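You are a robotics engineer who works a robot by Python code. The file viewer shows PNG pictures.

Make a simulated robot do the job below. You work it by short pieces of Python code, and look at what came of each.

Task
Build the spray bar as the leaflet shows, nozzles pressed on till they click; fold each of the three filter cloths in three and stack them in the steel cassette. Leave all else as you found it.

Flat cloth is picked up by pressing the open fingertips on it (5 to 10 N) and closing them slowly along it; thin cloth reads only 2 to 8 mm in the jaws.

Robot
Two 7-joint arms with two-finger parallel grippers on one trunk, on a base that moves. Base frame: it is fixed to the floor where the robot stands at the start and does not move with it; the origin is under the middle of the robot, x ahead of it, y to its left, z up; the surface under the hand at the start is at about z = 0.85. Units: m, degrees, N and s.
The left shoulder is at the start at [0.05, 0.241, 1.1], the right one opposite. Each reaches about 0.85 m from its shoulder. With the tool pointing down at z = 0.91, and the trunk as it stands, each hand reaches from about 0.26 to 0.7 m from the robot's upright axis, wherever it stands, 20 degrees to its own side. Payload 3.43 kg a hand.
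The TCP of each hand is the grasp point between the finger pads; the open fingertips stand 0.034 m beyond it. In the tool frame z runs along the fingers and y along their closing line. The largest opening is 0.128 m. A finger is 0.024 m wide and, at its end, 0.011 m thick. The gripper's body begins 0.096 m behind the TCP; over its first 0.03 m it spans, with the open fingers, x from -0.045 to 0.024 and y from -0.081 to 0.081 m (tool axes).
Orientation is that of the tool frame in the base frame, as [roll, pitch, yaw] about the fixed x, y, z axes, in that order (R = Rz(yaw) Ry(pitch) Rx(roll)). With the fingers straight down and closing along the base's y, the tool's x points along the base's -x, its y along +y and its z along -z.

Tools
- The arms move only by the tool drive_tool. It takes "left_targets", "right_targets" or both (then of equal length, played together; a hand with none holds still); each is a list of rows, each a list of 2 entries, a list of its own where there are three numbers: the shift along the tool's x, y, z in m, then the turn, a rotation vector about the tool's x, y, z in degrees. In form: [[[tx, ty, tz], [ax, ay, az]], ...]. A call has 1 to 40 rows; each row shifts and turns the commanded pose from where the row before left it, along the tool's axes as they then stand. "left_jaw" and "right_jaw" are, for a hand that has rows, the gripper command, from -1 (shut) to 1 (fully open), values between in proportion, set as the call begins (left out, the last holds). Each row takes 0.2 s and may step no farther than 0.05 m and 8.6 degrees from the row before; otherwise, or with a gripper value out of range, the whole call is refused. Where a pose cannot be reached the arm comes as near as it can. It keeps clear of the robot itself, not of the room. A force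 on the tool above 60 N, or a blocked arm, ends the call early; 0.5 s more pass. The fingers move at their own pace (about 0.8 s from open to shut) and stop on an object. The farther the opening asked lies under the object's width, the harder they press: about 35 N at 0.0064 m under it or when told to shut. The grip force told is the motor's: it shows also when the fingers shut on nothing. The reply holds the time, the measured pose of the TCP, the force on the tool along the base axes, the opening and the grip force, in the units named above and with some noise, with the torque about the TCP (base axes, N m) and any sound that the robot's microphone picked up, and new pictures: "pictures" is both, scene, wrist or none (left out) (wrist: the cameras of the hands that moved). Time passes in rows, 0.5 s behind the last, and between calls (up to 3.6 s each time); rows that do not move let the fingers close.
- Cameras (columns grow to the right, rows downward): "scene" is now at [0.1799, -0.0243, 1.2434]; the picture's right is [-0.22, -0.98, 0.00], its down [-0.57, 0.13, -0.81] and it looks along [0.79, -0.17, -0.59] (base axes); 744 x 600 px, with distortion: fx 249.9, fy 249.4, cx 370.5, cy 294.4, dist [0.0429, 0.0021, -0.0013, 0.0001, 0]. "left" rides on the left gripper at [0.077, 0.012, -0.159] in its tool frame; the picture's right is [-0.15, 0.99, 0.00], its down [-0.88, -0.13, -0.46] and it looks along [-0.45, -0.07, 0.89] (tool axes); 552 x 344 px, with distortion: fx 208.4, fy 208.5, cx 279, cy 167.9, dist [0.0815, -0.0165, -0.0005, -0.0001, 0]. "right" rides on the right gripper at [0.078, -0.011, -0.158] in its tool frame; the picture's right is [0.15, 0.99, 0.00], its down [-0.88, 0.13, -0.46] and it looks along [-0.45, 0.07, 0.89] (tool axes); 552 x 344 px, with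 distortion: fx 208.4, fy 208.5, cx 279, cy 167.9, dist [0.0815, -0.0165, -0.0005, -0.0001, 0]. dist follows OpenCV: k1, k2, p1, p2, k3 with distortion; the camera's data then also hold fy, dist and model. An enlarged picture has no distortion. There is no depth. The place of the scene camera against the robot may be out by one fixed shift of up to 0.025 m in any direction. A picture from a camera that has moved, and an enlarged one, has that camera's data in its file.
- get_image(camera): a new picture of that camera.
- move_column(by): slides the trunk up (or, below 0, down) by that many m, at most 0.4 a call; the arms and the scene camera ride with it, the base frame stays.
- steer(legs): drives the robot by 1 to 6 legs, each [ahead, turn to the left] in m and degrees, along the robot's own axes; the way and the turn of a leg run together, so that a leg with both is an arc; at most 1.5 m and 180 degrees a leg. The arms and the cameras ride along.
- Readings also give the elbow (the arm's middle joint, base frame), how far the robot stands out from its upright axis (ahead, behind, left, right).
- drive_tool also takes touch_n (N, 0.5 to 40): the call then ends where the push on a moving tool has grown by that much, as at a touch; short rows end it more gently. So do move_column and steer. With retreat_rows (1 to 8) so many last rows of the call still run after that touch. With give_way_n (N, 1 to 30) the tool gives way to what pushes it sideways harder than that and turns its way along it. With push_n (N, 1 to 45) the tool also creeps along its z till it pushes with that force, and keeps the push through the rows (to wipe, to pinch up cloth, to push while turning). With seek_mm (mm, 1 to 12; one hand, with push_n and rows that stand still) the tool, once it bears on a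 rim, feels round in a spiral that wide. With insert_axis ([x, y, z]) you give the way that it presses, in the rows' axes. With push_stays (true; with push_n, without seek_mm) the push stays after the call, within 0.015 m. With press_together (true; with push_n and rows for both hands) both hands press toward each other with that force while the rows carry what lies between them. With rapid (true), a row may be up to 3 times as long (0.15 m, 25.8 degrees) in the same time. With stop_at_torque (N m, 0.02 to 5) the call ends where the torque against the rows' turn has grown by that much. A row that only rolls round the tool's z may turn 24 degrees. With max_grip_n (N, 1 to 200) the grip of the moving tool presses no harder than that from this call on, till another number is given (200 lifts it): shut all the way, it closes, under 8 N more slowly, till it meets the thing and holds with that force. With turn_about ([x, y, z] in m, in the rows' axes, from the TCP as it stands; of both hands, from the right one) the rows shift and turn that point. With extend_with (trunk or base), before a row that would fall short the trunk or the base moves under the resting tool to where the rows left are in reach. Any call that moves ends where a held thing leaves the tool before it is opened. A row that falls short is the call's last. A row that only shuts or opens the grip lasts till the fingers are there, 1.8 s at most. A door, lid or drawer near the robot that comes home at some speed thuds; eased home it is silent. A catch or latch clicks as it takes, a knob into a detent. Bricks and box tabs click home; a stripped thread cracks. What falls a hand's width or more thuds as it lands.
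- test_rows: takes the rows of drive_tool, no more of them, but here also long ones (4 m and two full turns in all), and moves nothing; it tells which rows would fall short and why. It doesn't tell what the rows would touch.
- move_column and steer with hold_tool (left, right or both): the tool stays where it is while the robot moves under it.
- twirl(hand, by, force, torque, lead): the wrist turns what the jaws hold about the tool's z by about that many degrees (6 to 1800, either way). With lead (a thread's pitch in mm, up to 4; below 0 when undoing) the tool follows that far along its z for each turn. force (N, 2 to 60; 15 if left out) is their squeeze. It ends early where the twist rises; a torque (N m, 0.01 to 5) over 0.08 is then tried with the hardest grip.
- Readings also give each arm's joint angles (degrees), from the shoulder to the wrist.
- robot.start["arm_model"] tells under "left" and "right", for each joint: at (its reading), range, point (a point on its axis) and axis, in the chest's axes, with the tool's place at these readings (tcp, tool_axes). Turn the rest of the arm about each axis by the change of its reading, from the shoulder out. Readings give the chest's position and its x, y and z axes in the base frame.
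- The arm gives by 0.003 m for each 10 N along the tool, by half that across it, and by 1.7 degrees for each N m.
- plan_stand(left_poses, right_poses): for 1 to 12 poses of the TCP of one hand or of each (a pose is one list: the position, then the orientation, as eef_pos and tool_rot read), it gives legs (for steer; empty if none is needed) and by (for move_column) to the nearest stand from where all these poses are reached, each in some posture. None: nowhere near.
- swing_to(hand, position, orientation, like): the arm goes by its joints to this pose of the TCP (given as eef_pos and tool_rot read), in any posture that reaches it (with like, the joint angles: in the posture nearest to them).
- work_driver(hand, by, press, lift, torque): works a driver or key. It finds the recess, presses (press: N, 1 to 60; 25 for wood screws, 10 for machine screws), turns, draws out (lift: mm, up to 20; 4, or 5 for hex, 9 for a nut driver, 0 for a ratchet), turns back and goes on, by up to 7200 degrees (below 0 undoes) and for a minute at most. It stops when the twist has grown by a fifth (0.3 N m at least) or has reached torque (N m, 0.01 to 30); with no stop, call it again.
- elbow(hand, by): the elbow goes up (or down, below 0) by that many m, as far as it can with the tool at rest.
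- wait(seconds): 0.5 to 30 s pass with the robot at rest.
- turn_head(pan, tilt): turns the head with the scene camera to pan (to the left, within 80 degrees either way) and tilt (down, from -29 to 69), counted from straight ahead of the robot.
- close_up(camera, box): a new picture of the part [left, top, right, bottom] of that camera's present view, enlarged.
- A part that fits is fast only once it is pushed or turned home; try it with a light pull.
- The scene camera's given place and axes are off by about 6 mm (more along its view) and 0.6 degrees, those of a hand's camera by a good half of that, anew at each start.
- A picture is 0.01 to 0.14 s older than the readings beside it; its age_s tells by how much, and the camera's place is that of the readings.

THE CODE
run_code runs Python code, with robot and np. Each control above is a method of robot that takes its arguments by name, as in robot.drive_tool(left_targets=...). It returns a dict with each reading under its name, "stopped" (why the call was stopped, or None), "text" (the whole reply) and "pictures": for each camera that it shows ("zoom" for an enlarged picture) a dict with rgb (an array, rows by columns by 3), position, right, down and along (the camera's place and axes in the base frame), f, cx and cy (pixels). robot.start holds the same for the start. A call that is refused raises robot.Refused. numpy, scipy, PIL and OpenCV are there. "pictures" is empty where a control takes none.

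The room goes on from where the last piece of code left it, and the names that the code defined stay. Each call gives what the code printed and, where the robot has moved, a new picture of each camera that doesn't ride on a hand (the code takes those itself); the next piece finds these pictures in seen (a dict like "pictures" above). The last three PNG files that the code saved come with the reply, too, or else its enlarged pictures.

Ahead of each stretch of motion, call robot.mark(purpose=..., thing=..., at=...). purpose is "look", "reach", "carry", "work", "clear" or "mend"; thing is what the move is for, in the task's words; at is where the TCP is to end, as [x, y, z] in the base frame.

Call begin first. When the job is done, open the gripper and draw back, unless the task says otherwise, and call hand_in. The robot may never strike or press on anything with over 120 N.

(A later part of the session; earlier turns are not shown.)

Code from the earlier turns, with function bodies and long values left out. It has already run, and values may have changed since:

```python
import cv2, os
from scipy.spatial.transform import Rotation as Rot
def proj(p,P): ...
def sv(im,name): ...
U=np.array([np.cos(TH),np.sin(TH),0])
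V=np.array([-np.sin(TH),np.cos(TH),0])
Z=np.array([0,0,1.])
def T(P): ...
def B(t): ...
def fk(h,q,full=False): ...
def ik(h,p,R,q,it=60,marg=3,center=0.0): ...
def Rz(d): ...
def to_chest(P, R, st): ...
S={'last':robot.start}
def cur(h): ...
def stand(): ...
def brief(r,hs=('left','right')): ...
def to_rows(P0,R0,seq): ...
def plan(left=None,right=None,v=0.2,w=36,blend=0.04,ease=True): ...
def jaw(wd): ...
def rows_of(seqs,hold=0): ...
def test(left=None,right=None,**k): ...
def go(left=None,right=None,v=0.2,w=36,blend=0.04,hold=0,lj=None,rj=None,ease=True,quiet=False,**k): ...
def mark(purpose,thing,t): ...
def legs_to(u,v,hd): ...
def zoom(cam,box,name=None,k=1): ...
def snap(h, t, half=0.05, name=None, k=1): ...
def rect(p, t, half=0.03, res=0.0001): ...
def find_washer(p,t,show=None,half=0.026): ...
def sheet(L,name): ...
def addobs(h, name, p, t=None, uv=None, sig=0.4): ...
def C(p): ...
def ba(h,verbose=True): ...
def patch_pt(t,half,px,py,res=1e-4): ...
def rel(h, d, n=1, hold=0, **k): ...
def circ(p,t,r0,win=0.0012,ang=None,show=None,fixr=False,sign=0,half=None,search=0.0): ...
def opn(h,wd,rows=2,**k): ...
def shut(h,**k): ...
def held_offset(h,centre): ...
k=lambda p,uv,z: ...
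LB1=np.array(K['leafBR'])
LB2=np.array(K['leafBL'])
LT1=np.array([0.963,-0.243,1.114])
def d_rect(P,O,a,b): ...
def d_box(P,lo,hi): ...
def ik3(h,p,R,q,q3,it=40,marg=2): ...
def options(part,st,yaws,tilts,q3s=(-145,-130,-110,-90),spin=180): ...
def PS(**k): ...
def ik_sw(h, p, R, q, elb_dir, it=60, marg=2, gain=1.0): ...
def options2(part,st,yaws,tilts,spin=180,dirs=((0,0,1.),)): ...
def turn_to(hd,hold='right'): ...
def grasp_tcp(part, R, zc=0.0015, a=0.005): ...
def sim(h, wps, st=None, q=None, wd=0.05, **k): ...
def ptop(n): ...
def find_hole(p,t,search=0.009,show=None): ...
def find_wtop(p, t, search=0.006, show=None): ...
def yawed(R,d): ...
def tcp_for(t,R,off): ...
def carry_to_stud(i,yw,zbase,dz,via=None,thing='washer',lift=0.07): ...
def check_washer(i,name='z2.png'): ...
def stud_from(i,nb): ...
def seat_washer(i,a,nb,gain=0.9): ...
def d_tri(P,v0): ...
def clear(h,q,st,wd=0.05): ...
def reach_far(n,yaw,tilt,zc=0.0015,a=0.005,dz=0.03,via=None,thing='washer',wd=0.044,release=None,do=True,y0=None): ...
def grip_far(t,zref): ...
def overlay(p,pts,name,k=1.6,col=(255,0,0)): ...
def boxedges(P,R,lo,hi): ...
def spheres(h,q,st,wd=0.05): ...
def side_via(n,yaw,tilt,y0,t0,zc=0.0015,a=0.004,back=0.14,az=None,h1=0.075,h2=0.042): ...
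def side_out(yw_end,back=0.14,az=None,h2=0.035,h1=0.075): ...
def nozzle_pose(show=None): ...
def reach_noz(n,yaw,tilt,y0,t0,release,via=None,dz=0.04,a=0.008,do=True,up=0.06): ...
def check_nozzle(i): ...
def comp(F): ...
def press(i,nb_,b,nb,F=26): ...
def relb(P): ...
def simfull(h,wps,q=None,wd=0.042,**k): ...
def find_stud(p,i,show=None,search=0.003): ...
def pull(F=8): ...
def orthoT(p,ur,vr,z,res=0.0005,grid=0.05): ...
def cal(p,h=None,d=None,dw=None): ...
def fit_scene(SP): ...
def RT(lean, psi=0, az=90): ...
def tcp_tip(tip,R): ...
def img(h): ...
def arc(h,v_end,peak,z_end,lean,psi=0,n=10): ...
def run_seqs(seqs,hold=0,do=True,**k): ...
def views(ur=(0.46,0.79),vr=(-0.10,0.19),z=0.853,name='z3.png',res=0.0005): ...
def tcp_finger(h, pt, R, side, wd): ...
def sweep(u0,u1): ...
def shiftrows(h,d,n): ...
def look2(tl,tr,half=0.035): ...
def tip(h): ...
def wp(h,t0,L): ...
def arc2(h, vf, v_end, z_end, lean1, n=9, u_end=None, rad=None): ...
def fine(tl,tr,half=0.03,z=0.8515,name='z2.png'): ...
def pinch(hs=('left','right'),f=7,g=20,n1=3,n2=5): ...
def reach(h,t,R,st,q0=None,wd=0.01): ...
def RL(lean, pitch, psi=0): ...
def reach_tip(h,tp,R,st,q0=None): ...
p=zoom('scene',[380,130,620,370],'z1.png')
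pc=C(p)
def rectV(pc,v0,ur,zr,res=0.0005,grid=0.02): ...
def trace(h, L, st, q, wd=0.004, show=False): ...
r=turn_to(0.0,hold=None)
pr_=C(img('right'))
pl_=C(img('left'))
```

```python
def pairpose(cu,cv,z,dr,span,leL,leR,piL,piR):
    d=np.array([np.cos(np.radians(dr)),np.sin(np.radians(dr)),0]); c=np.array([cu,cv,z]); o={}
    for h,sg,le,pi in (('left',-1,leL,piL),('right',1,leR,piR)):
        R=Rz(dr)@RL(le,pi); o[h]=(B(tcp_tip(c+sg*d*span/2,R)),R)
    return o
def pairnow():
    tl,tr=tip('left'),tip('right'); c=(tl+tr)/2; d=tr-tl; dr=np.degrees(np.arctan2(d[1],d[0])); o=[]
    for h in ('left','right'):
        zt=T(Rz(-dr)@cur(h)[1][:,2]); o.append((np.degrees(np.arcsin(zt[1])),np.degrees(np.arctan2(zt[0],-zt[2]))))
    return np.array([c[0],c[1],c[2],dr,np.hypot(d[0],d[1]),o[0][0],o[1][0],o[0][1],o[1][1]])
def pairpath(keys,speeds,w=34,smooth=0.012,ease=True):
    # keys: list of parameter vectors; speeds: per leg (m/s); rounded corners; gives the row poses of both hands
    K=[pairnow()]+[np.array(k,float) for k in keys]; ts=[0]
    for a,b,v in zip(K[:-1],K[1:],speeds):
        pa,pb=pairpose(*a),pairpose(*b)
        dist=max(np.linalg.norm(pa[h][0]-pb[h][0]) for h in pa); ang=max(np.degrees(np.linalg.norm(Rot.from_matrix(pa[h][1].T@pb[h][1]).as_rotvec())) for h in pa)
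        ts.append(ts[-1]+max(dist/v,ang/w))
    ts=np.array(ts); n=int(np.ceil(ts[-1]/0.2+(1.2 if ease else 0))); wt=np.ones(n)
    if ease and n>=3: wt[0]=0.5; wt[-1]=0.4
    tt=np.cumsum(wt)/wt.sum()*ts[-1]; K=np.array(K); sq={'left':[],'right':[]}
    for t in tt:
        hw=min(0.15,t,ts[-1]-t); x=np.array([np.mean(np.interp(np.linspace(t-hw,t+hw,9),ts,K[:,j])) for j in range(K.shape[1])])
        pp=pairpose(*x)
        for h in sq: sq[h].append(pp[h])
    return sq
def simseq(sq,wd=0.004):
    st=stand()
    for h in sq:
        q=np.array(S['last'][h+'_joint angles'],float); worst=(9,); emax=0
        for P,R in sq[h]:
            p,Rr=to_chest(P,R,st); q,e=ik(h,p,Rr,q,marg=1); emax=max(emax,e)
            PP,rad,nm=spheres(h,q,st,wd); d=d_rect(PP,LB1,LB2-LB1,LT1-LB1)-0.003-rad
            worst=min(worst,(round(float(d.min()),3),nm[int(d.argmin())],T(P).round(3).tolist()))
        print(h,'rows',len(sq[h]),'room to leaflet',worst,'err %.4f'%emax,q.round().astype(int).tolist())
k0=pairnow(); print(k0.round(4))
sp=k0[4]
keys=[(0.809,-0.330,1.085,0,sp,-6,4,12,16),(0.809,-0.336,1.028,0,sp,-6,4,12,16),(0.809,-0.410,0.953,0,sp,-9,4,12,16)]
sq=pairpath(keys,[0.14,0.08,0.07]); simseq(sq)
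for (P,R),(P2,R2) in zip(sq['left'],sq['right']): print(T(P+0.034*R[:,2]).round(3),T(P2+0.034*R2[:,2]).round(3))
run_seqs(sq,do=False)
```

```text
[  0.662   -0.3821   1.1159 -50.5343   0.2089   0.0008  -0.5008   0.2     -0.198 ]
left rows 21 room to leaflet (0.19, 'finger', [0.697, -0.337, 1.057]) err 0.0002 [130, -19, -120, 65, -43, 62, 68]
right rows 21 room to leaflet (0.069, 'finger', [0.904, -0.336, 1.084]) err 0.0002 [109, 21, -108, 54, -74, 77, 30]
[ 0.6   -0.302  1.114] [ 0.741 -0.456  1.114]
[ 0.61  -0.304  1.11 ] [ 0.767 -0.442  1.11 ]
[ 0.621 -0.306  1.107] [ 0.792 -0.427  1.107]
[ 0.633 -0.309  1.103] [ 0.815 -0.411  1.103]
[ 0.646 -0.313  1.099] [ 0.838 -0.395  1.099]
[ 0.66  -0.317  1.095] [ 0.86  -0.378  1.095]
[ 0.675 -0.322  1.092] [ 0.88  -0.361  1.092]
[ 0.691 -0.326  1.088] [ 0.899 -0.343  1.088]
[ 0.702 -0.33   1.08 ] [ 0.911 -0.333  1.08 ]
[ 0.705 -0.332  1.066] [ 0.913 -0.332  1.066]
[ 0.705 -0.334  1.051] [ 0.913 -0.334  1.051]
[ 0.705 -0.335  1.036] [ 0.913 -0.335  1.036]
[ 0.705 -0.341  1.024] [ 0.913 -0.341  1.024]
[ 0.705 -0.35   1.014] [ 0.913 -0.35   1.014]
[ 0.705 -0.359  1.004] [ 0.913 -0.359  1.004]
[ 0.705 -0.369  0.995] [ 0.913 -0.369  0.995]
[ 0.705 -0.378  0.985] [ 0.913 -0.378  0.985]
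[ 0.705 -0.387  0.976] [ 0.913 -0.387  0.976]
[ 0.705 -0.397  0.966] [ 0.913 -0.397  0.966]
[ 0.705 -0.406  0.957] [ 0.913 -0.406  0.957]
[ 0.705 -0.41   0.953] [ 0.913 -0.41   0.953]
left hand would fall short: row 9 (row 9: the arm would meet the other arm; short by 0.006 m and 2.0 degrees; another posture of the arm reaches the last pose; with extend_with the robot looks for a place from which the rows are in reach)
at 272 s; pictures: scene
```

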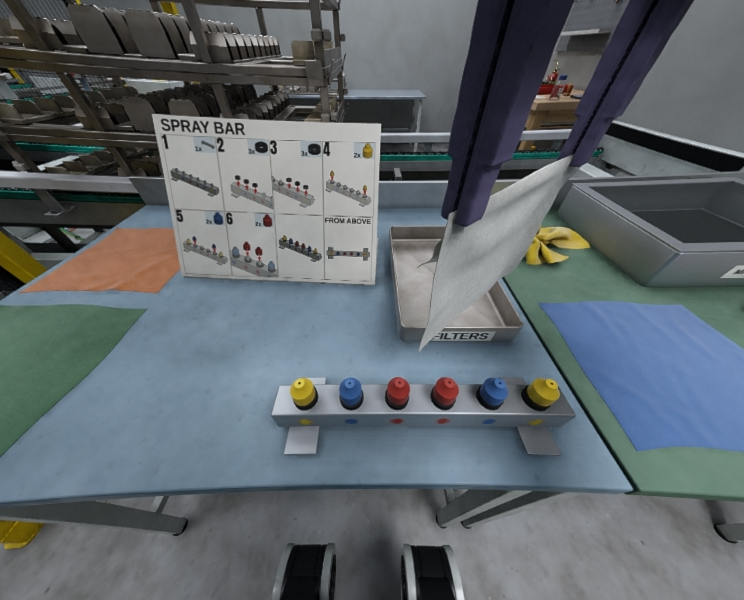

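```python
def tst(sq):
    t=robot.test_rows(**rows_of(sq))['text']; return t
for leL,leR,piL,piR in ((-6,4,18,16),(-12,4,12,16),(-6,10,12,16),(-10,8,16,15),(-12,6,18,16)):
    keys=[(0.809,-0.330,1.085,0,sp,leL,leR,piL,piR),(0.809,-0.336,1.028,0,sp,leL,leR,piL,piR),(0.809,-0.410,0.953,0,sp,min(leL,-9),leR,piL,piR),(0.809,-0.405,0.925,0,sp,min(leL,-9),4,piL,piR),(0.809,-0.345,0.864,0,sp,-12,3,piL,piR)]
    sq=pairpath(keys,[0.14,0.08,0.07,0.07,0.07]); print((leL,leR,piL,piR),tst(sq)[:200])
```

```text
(-6, 4, 18, 16) every row is in reach
(-12, 4, 12, 16) every row is in reach
(-6, 10, 12, 16) every row is in reach
(-10, 8, 16, 15) every row is in reach
(-12, 6, 18, 16) every row is in reach
at 272 s; pictures: scene
```

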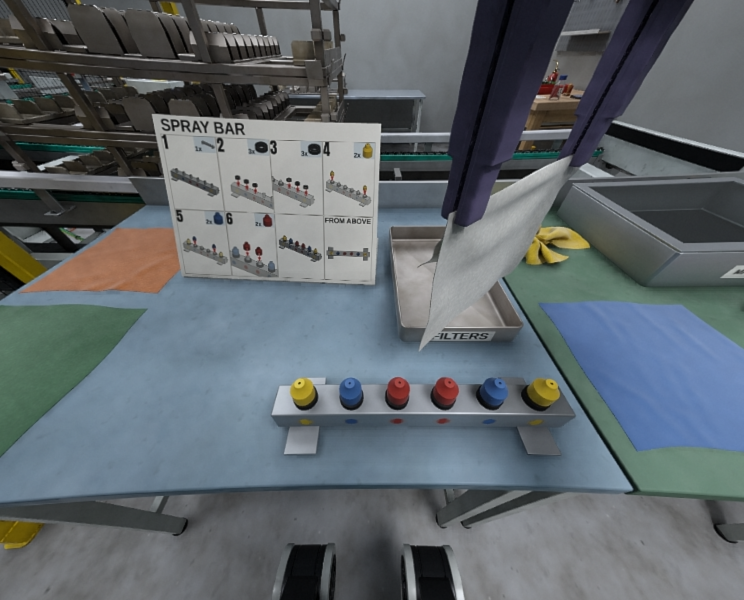

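```python
keys=[(0.809,-0.330,1.085,0,sp,-11,6,15,16),(0.809,-0.336,1.028,0,sp,-11,6,15,16),(0.809,-0.410,0.953,0,sp,-11,5,15,16)]
sq=pairpath(keys,[0.14,0.08,0.07])
mark('carry','white filter cloth',T(sq['right'][-1][0]))
r=run_seqs(sq)
def cass(z=0.856,name='z3.png'):
    ps=[C(img('left')),C(img('right')),C(zoom('scene',[375,210,545,350]))]
    sheet([orthoT(p,(0.64,1.0),(-0.49,-0.26),z,0.0005,0.02)[0] for p in ps],name)
    sheet([ps[0]['rgb'],ps[1]['rgb']],'z2.png'); sv(ps[2]['rgb'],'z1.png'); return ps
ps=cass()
```

```text
t=276.9
  L T=[ 0.6971 -0.4031  0.9849] zT=[ 0.255 -0.193 -0.948] F=[2.8 0.8 1.7] w=0.0021 g=14.7 q=[117, -12, -102, 71, -73, 70, 81]
  R T=[ 0.9031 -0.4126  0.9857] zT=[ 0.278  0.086 -0.957] F=[-0.7 -0.5  0.2] w=0.0021 g=14.2 q=[108, 22, -105, 55, -76, 77, 30]
  left joints allow a turn about the tool's z of: [250.0, -90.0]
  right joints allow a turn about the tool's z of: [150.0, -200.0]
at 277 s; pictures: scene, z3.png, z2.png, z1.png
```

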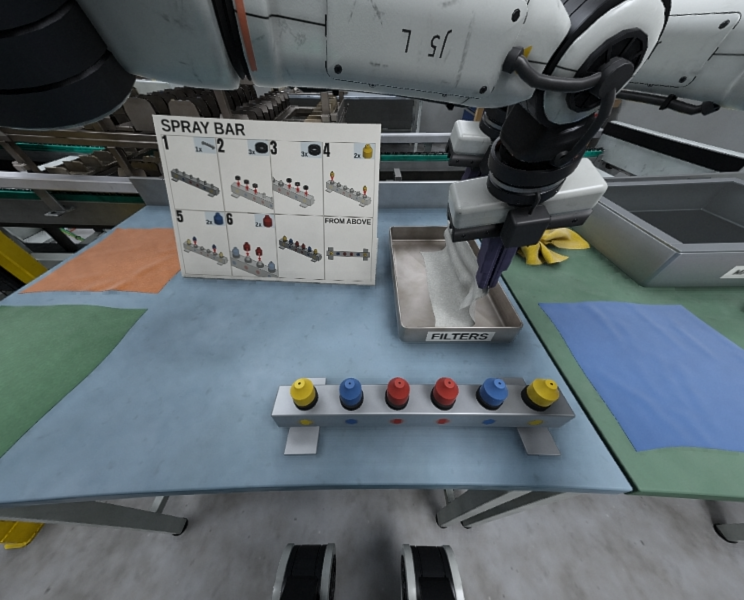

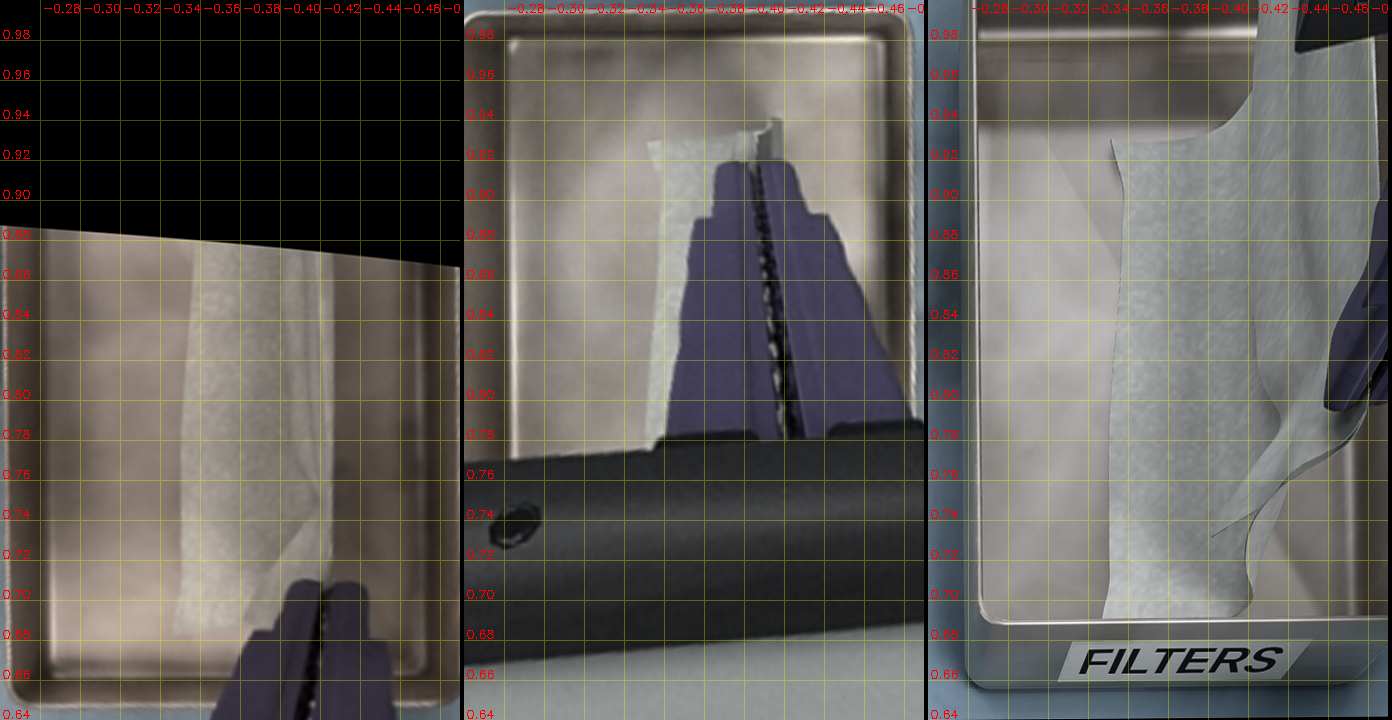

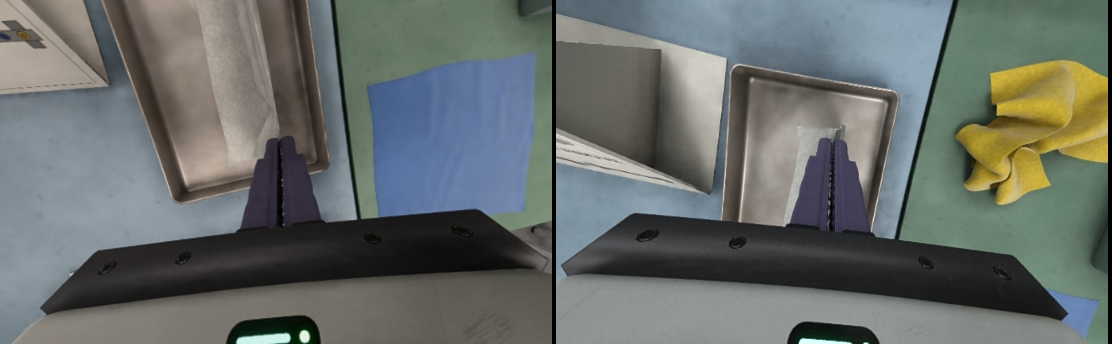

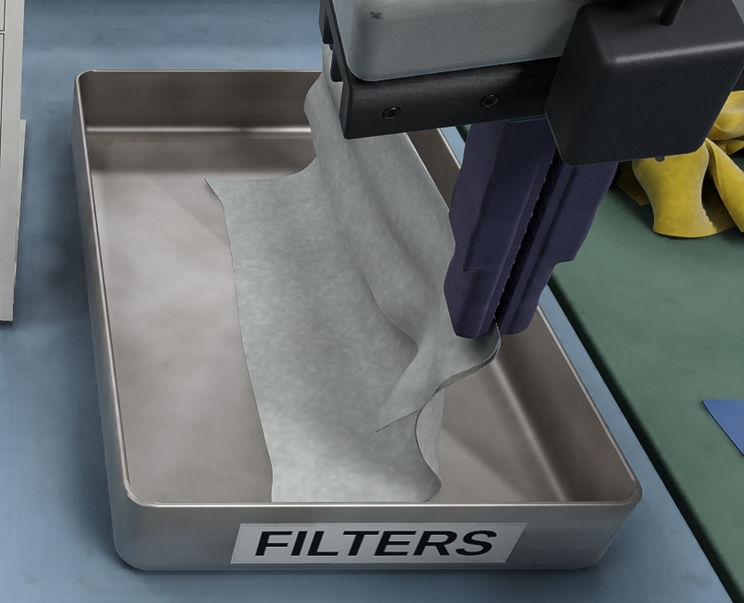

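```python
a=snap('scene',(0.70,-0.39,0.905),0.06); b=snap('left',(0.72,-0.385,0.89),0.06); c=snap('right',(0.92,-0.39,0.89),0.06)
sv(a['rgb'],'z1.png'); sheet([b['rgb'],c['rgb']],'z2.png'); print(pairnow().round(4))
```

```text
[  0.8091  -0.4097   0.9529   0.0072   0.2068 -11.15     4.9538  15.0368  16.184 ]
at 277 s; pictures: z1.png, z2.png
```

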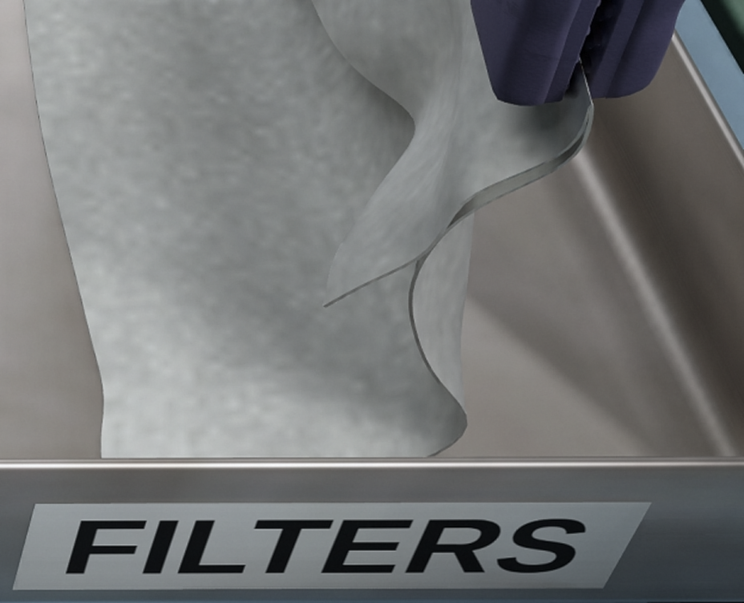

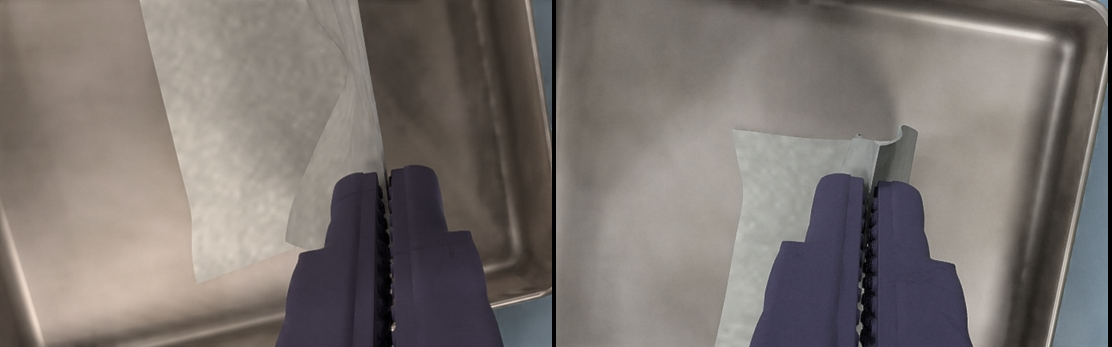

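```python
sp=0.208
for vb,leL,piL in ((-0.44,-11,15),(-0.44,-14,8),(-0.435,-14,4),(-0.43,-12,6),(-0.44,-18,4)):
    keys=[(0.809,vb,0.912,0,sp,leL,3,piL,13),(0.809,-0.40,0.904,0,sp,leL,0,piL,12),(0.809,-0.362,0.866,0,sp,-14,-3,piL,11)]
    sq=pairpath(keys,[0.07,0.07,0.07]); print((vb,leL,piL),tst(sq)[:260]); 
simseq(sq)
```

```text
(-0.44, -11, 15) every row is in reach
(-0.44, -14, 8) every row is in reach
(-0.435, -14, 4) every row is in reach
(-0.43, -12, 6) every row is in reach
(-0.44, -18, 4) every row is in reach
left rows 12 room to leaflet (0.129, 'cam', [0.703, -0.354, 0.899]) err 0.0002 [105, -2, -105, 77, -72, 65, 75]
right rows 12 room to leaflet (0.034, 'body', [0.907, -0.36, 0.899]) err 0.0001 [100, 7, -110, 42, -78, 78, 33]
at 277 s; pictures: scene
```

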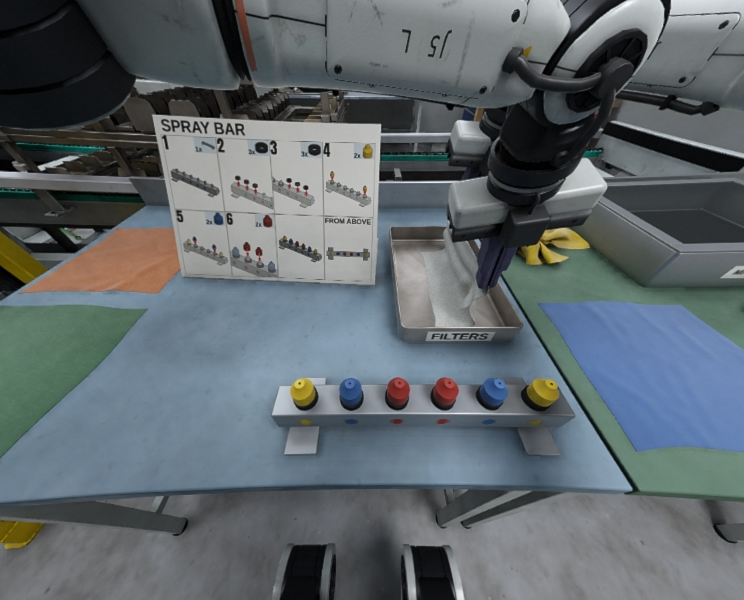

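```python
keys=[(0.809,-0.436,0.915,0,sp,-14,3,4,13),(0.809,-0.398,0.904,0,sp,-14,0,4,12)]
sq=pairpath(keys,[0.07,0.06])
mark('work','white filter cloth',T(sq['right'][-1][0]))
r=run_seqs(sq)
ps=cass()
a=snap('scene',(0.70,-0.40,0.88),0.06); b=snap('left',(0.72,-0.40,0.87),0.06); c=snap('right',(0.92,-0.40,0.87),0.06)
sv(a['rgb'],'z1.png'); sheet([b['rgb'],c['rgb']],'z2.png')
```

```text
t=279.5
  L T=[ 0.7025 -0.3898  0.9372] zT=[ 0.072 -0.239 -0.968] F=[ 3.6 -0.5  0.6] w=0.0021 g=15.5 q=[108, -8, -102, 68, -69, 70, 73]
  R T=[ 0.9061 -0.3982  0.9371] zT=[ 0.206 -0.    -0.979] F=[-2.2 -1.3 -0.4] w=0.0021 g=14.2 q=[104, 15, -108, 47, -77, 79, 30]
  left joints allow a turn about the tool's z of: [240.0, -100.0]
  right joints allow a turn about the tool's z of: [140.0, -200.0]
at 279 s; pictures: scene, z3.png, z1.png, z2.png
```

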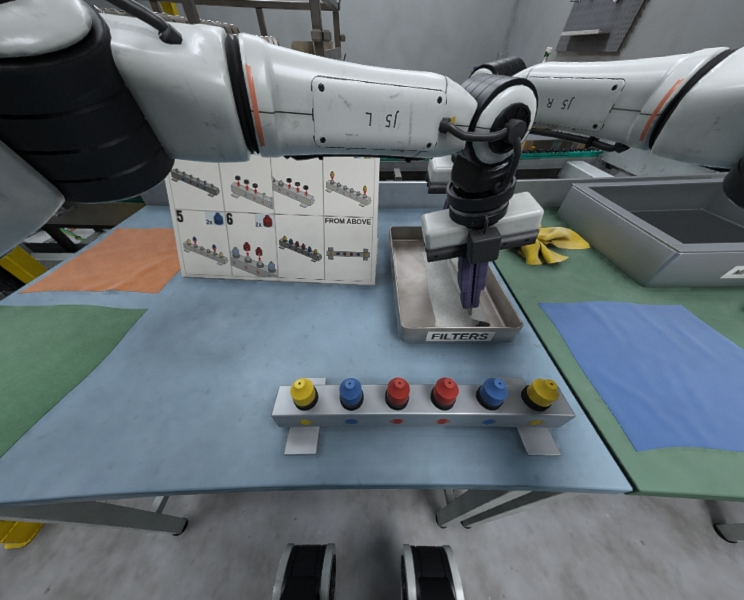

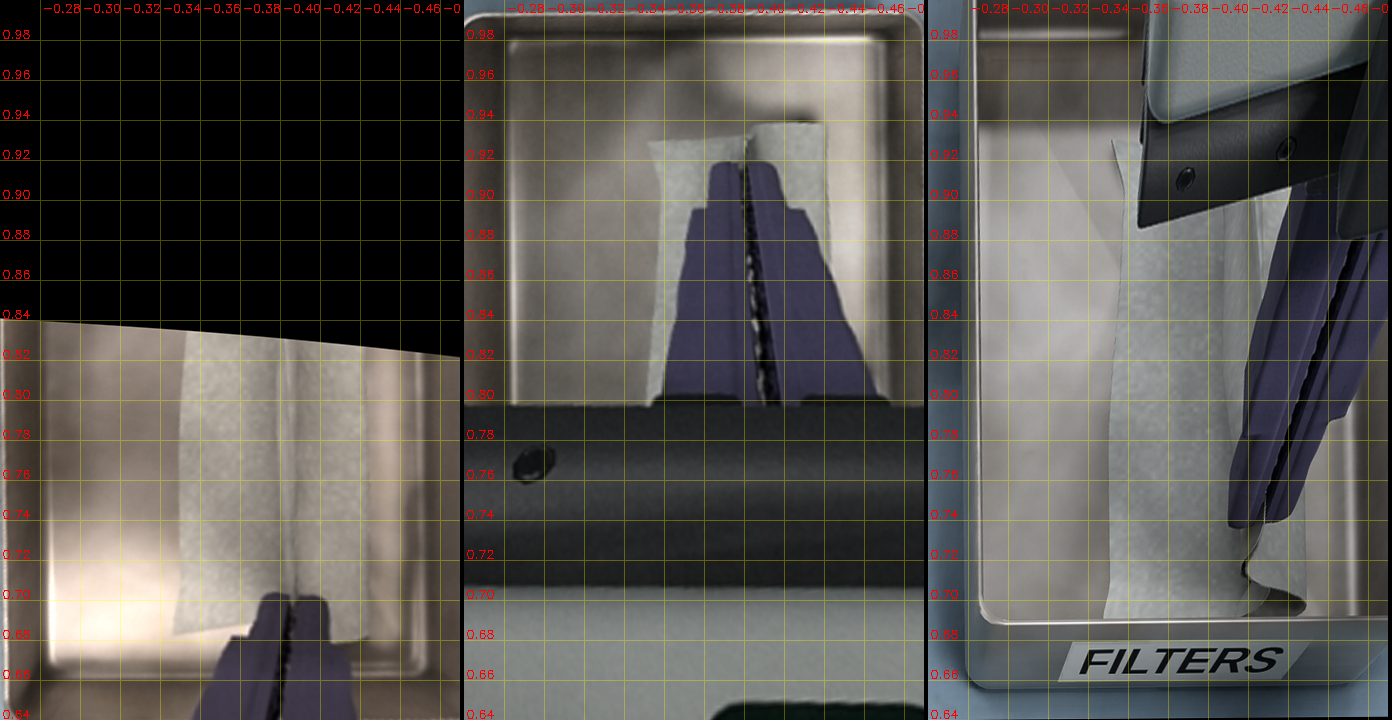

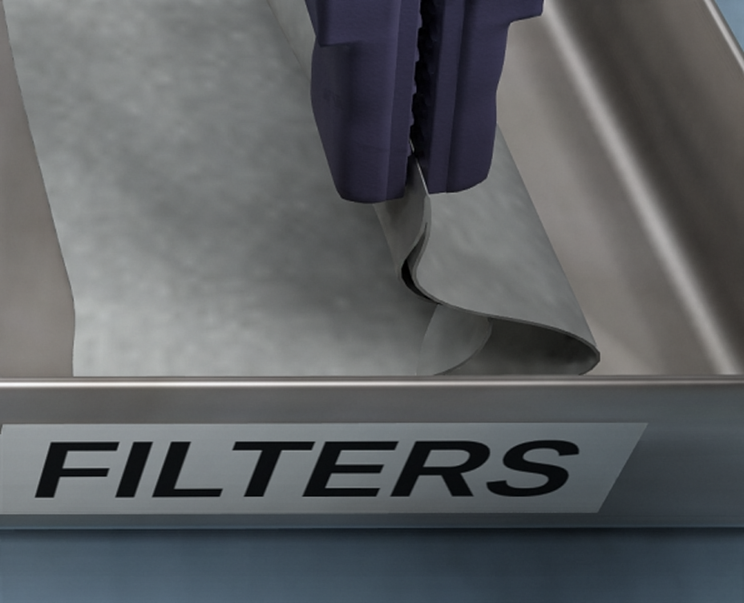

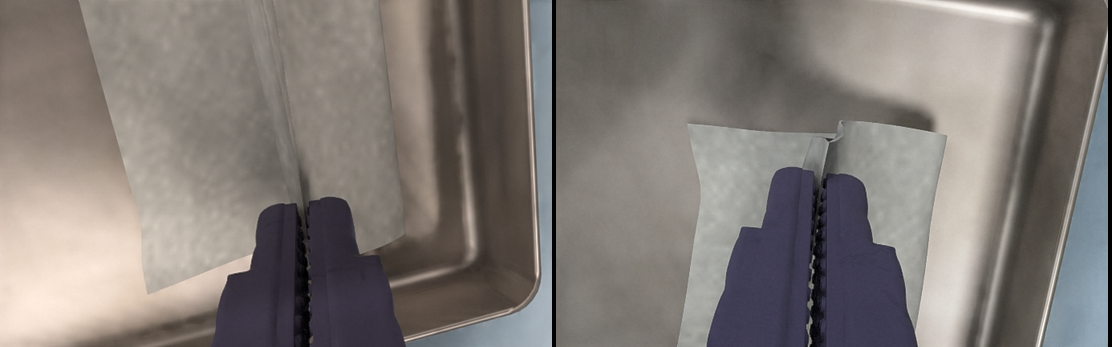

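```python
keys=[(0.809,-0.372,0.909,0,sp,-14,-1,3,11)]
sq=pairpath(keys,[0.05])
r=run_seqs(sq)
ps=cass()
a=snap('scene',(0.70,-0.39,0.88),0.06); b=snap('left',(0.72,-0.39,0.87),0.06); c=snap('right',(0.92,-0.39,0.87),0.06)
sv(a['rgb'],'z1.png'); sheet([b['rgb'],c['rgb']],'z2.png')
```

```text
t=280.8
  L T=[ 0.7029 -0.3638  0.9416] zT=[ 0.051 -0.24  -0.969] F=[ 3.8 -0.8  0.9] w=0.0021 g=14.6 q=[108, -4, -101, 72, -68, 70, 73]
  R T=[ 0.9064 -0.3714  0.9428] zT=[ 0.191 -0.014 -0.982] F=[-2.2 -0.9 -0.7] w=0.0021 g=14.6 q=[103, 9, -107, 42, -76, 81, 30]
  left joints allow a turn about the tool's z of: [240.0, -110.0]
  right joints allow a turn about the tool's z of: [140.0, -200.0]
at 281 s; pictures: scene, z3.png, z1.png, z2.png
```

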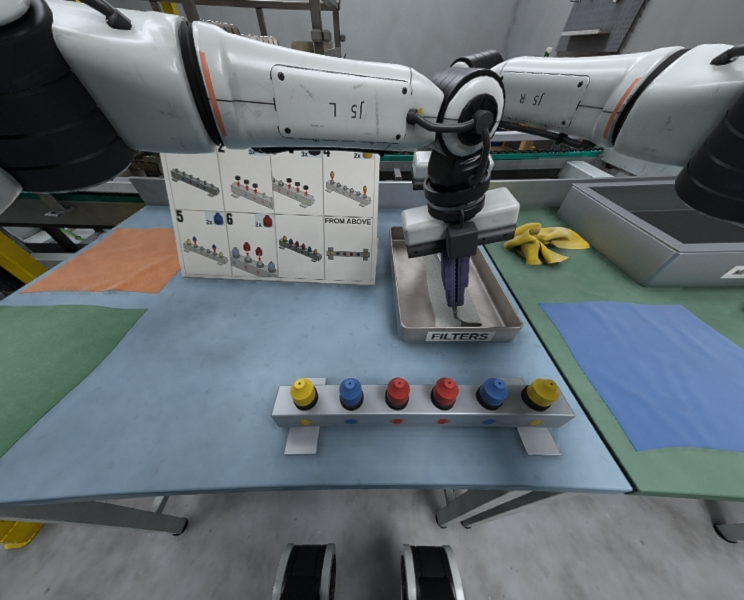

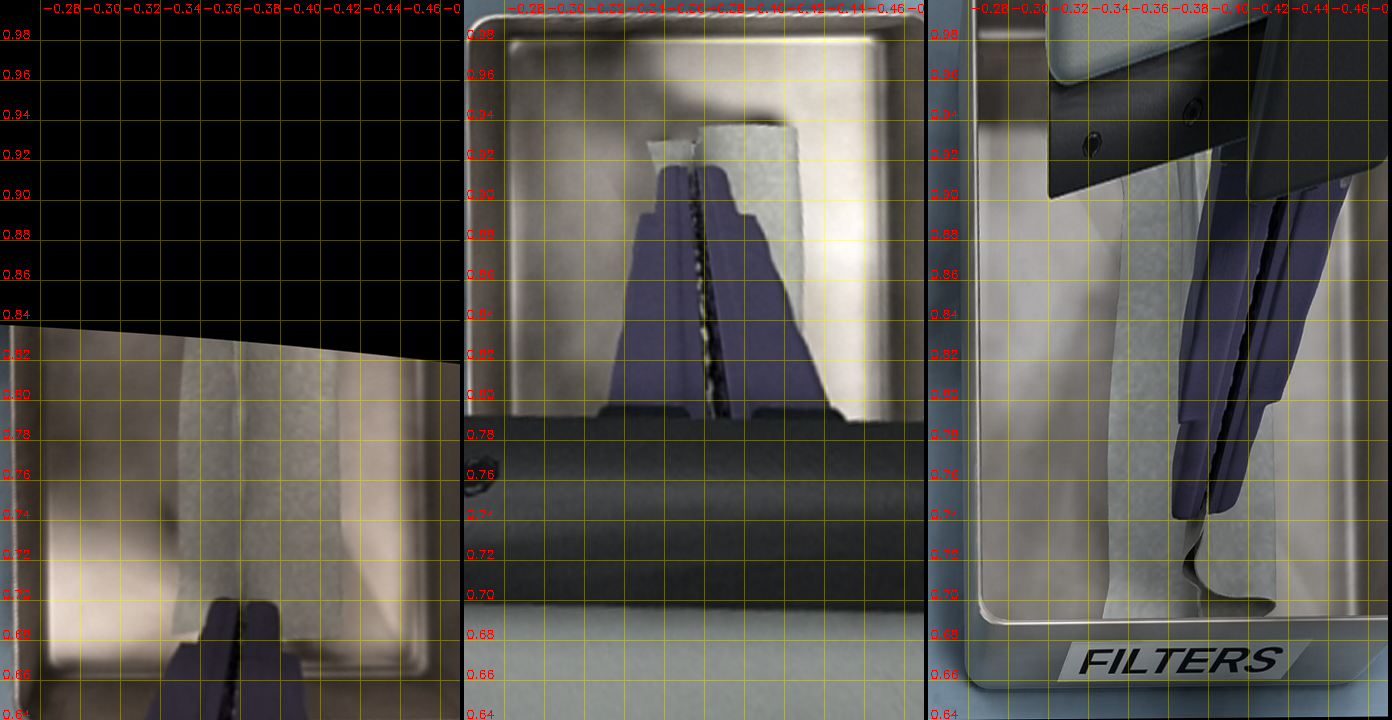

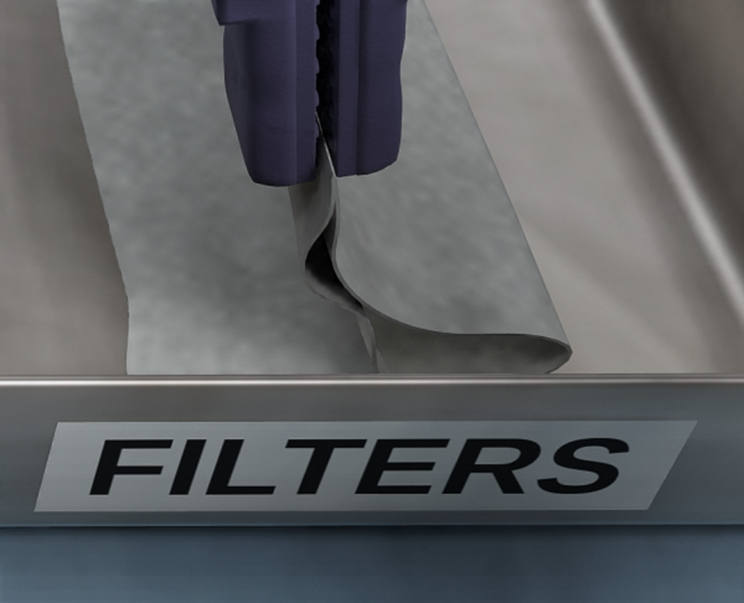

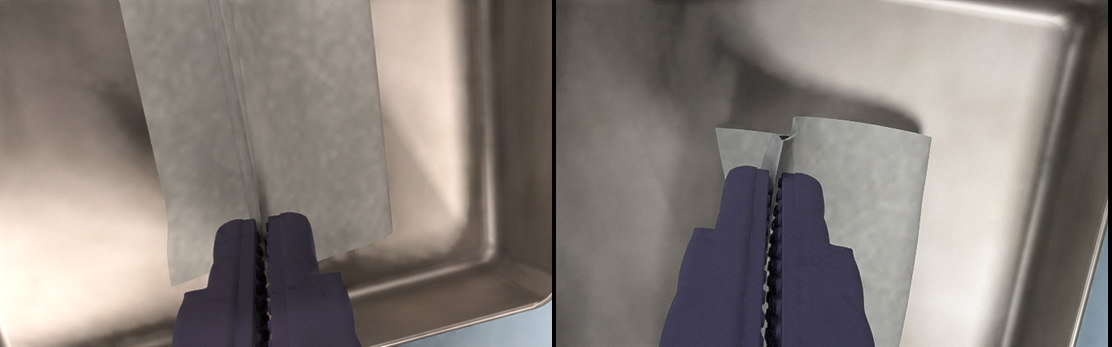

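```python
def rectU(pc,u0,vr,zr,res=0.00015,grid=0.01):
    vs=np.arange(vr[1],vr[0],-res); zs=np.arange(zr[1],zr[0],-res); A,Bv=np.meshgrid(zs,vs,indexing='ij')
    uv=proj(pc,u0*U+Bv.ravel()[:,None]*V+A.ravel()[:,None]*Z).astype(np.float32)
    im=cv2.remap(np.ascontiguousarray(pc['rgb']).astype(np.uint8),uv[:,0].reshape(A.shape),uv[:,1].reshape(A.shape),cv2.INTER_CUBIC)
    im=np.clip((im.astype(float)-20)*1.7,0,255).astype(np.uint8); ov=im.copy()
    for x in np.arange(np.ceil(vr[0]/grid)*grid,vr[1],grid): j=int((vr[1]-x)/res); cv2.line(ov,(j,0),(j,im.shape[0]),(255,255,0),1)
    for z in np.arange(np.ceil(zr[0]/grid)*grid,zr[1],grid): i=int((zr[1]-z)/res); cv2.line(ov,(0,i),(im.shape[1],i),(255,255,0),1)
    im=cv2.addWeighted(ov,0.25,im,0.75,0)
    for x in np.arange(np.ceil(vr[0]/grid)*grid,vr[1],grid): j=int((vr[1]-x)/res); cv2.putText(im,'%.2f'%x,(j+2,12),0,0.4,(255,0,0),1)
    for z in np.arange(np.ceil(zr[0]/grid)*grid,zr[1],grid): i=int((zr[1]-z)/res); cv2.putText(im,'%.2f'%z,(2,i-2),0,0.4,(255,0,0),1)
    return im
sv(rectU(C(a),0.683,(-0.45,-0.33),(0.845,0.93)),'z1.png')
b=snap('left',(0.73,-0.375,0.88),0.03); c=snap('right',(0.925,-0.375,0.89),0.03)
sheet([np.clip((x['rgb'].astype(float)-40)*2,0,255).astype(np.uint8) for x in (b,c)],'z2.png')
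```

```text
at 281 s; pictures: z1.png, z2.png
```

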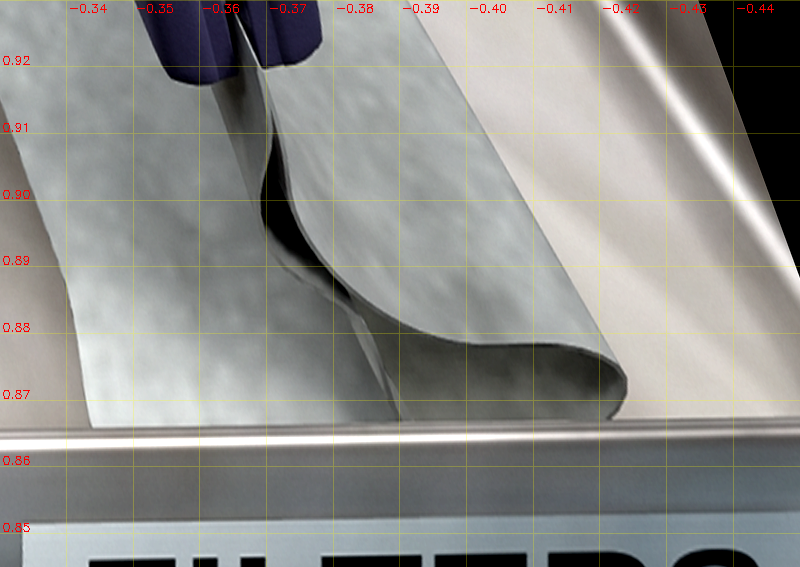

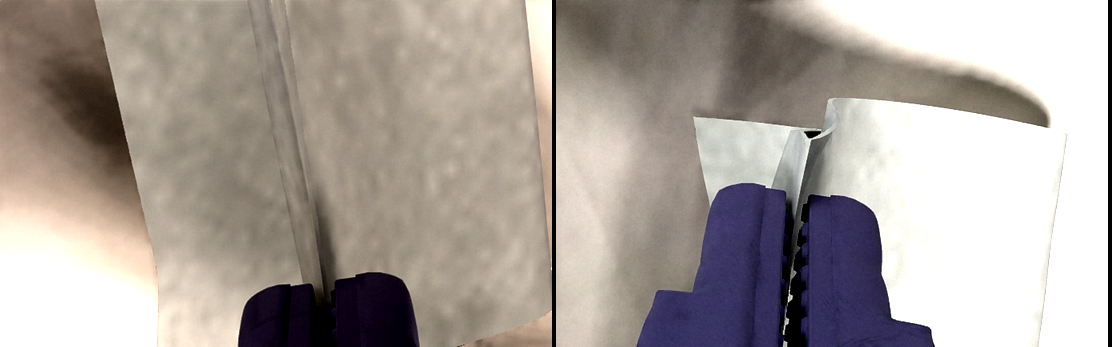

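```python
keys=[(0.809,-0.392,0.924,0,sp,-14,0,3,12),(0.809,-0.428,0.925,0,sp,-14,1,3,12),(0.809,-0.416,0.911,0,sp,-14,0,3,12),(0.809,-0.395,0.892,0,sp,-14,-1,3,11)]
sq=pairpath(keys,[0.06,0.07,0.04,0.05])
for (P,R) in sq['left']: print(T(P+0.034*R[:,2]).round(3),end=' ')
r=run_seqs(sq)
ps=cass()
a=snap('scene',(0.70,-0.40,0.88),0.06); b=snap('left',(0.72,-0.40,0.87),0.06); c=snap('right',(0.92,-0.40,0.87),0.06)
sheet([a['rgb'],rectU(C(a),0.683,(-0.455,-0.335),(0.845,0.93))],'z1.png'); sheet([b['rgb'],c['rgb']],'z2.png')
```

```text
[ 0.705 -0.376  0.912] [ 0.705 -0.385  0.919] [ 0.705 -0.395  0.923] [ 0.705 -0.407  0.924] [ 0.705 -0.419  0.925] [ 0.705 -0.425  0.923] [ 0.705 -0.422  0.918] [ 0.705 -0.417  0.912] [ 0.705 -0.411  0.907] [ 0.705 -0.404  0.9  ] [ 0.705 -0.398  0.894] [ 0.705 -0.395  0.892] t=283.6
  L T=[ 0.7033 -0.3869  0.9252] zT=[ 0.051 -0.24  -0.969] F=[ 3.2 -1.   0.9] w=0.0021 g=14.5 q=[106, -8, -102, 67, -69, 70, 72]
  R T=[ 0.9067 -0.3947  0.9253] zT=[ 0.191 -0.017 -0.981] F=[-2.6 -0.5  0.5] w=0.0021 g=14.6 q=[103, 13, -110, 45, -75, 78, 30]
  left joints allow a turn about the tool's z of: [240.0, -110.0]
  right joints allow a turn about the tool's z of: [140.0, -200.0]
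at 284 s; pictures: scene, z3.png, z1.png, z2.png
```

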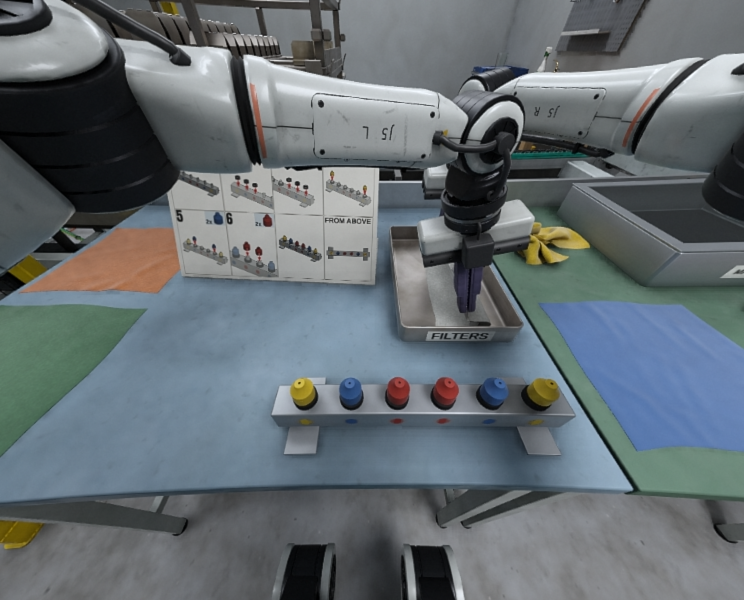

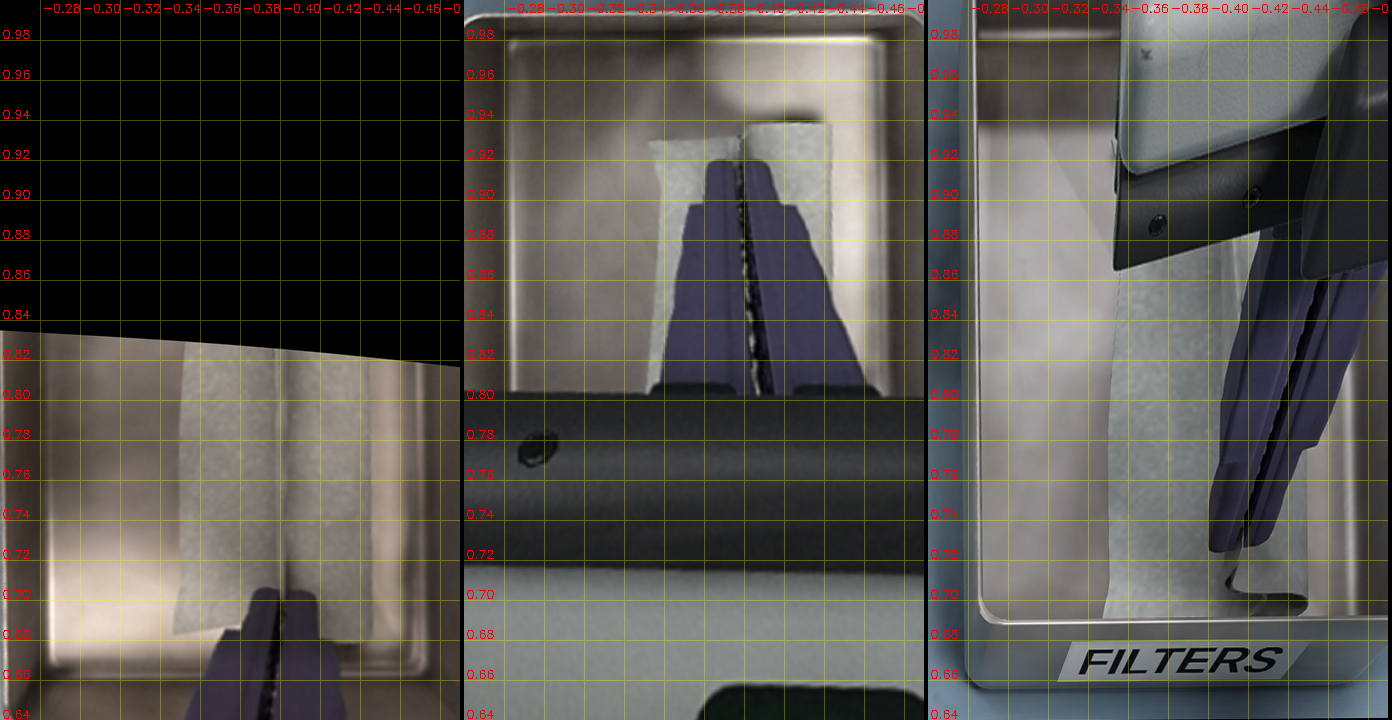

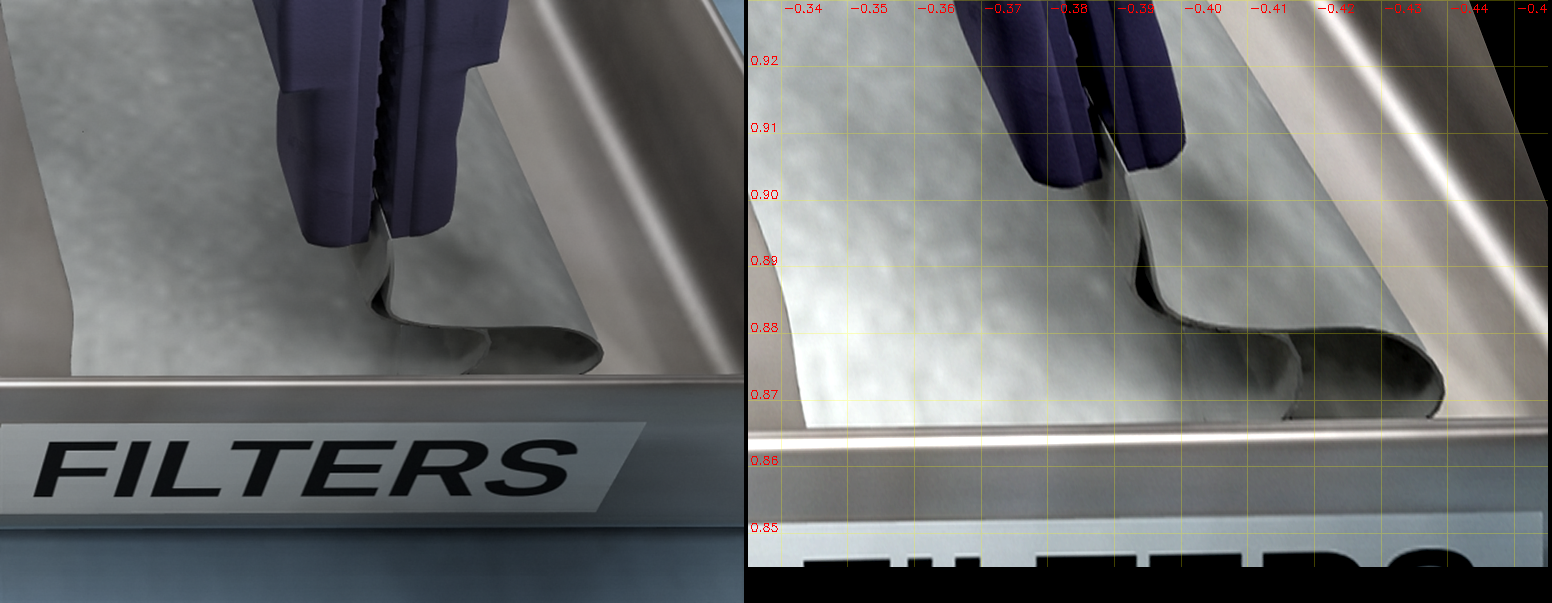

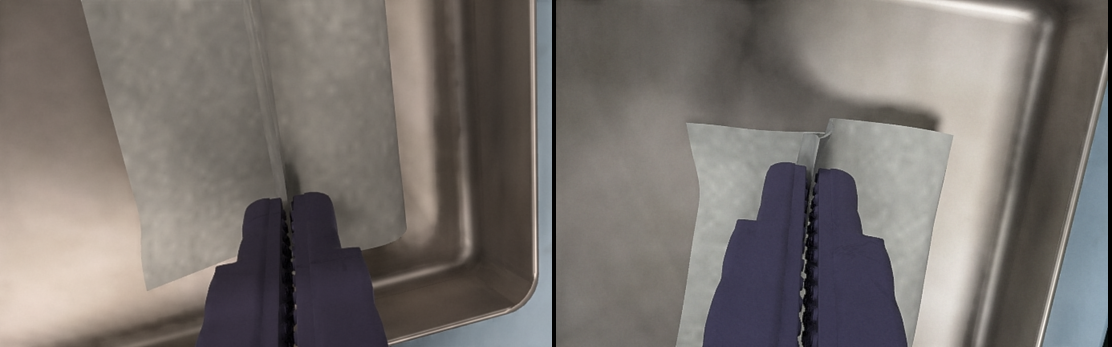

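```python
keys=[(0.809,-0.362,0.886,0,sp,-15,-3,2,10),(0.809,-0.355,0.868,0,sp,-15,-4,2,10)]
sq=pairpath(keys,[0.05,0.04]); simseq(sq)
r=run_seqs(sq)
ps=cass()
a=snap('scene',(0.70,-0.39,0.875),0.06); b=snap('left',(0.72,-0.39,0.865),0.06); c=snap('right',(0.92,-0.39,0.865),0.06)
sheet([a['rgb'],rectU(C(a),0.683,(-0.455,-0.335),(0.845,0.93))],'z1.png'); sheet([b['rgb'],c['rgb']],'z2.png')
```

```text
left rows 8 room to leaflet (0.118, 'cam', [0.704, -0.346, 0.901]) err 0.0002 [104, 0, -104, 76, -70, 66, 73]
right rows 8 room to leaflet (0.024, 'body', [0.907, -0.353, 0.901]) err 0.0001 [100, 4, -111, 37, -76, 79, 31]
t=285.7
  L T=[ 0.704  -0.3462  0.9005] zT=[ 0.032 -0.261 -0.965] F=[ 3.7 -2.1  1.8] w=0.0021 g=14.5 q=[104, 0, -103, 76, -70, 66, 73]
  R T=[ 0.9074 -0.3525  0.9007] zT=[ 0.175 -0.07  -0.982] F=[-2.9  0.1  1.2] w=0.0021 g=14.0 q=[100, 4, -111, 37, -76, 79, 32]
  left joints allow a turn about the tool's z of: [240.0, -120.0]
  right joints allow a turn about the tool's z of: [140.0, -200.0]
at 286 s; pictures: scene, z3.png, z1.png, z2.png
```

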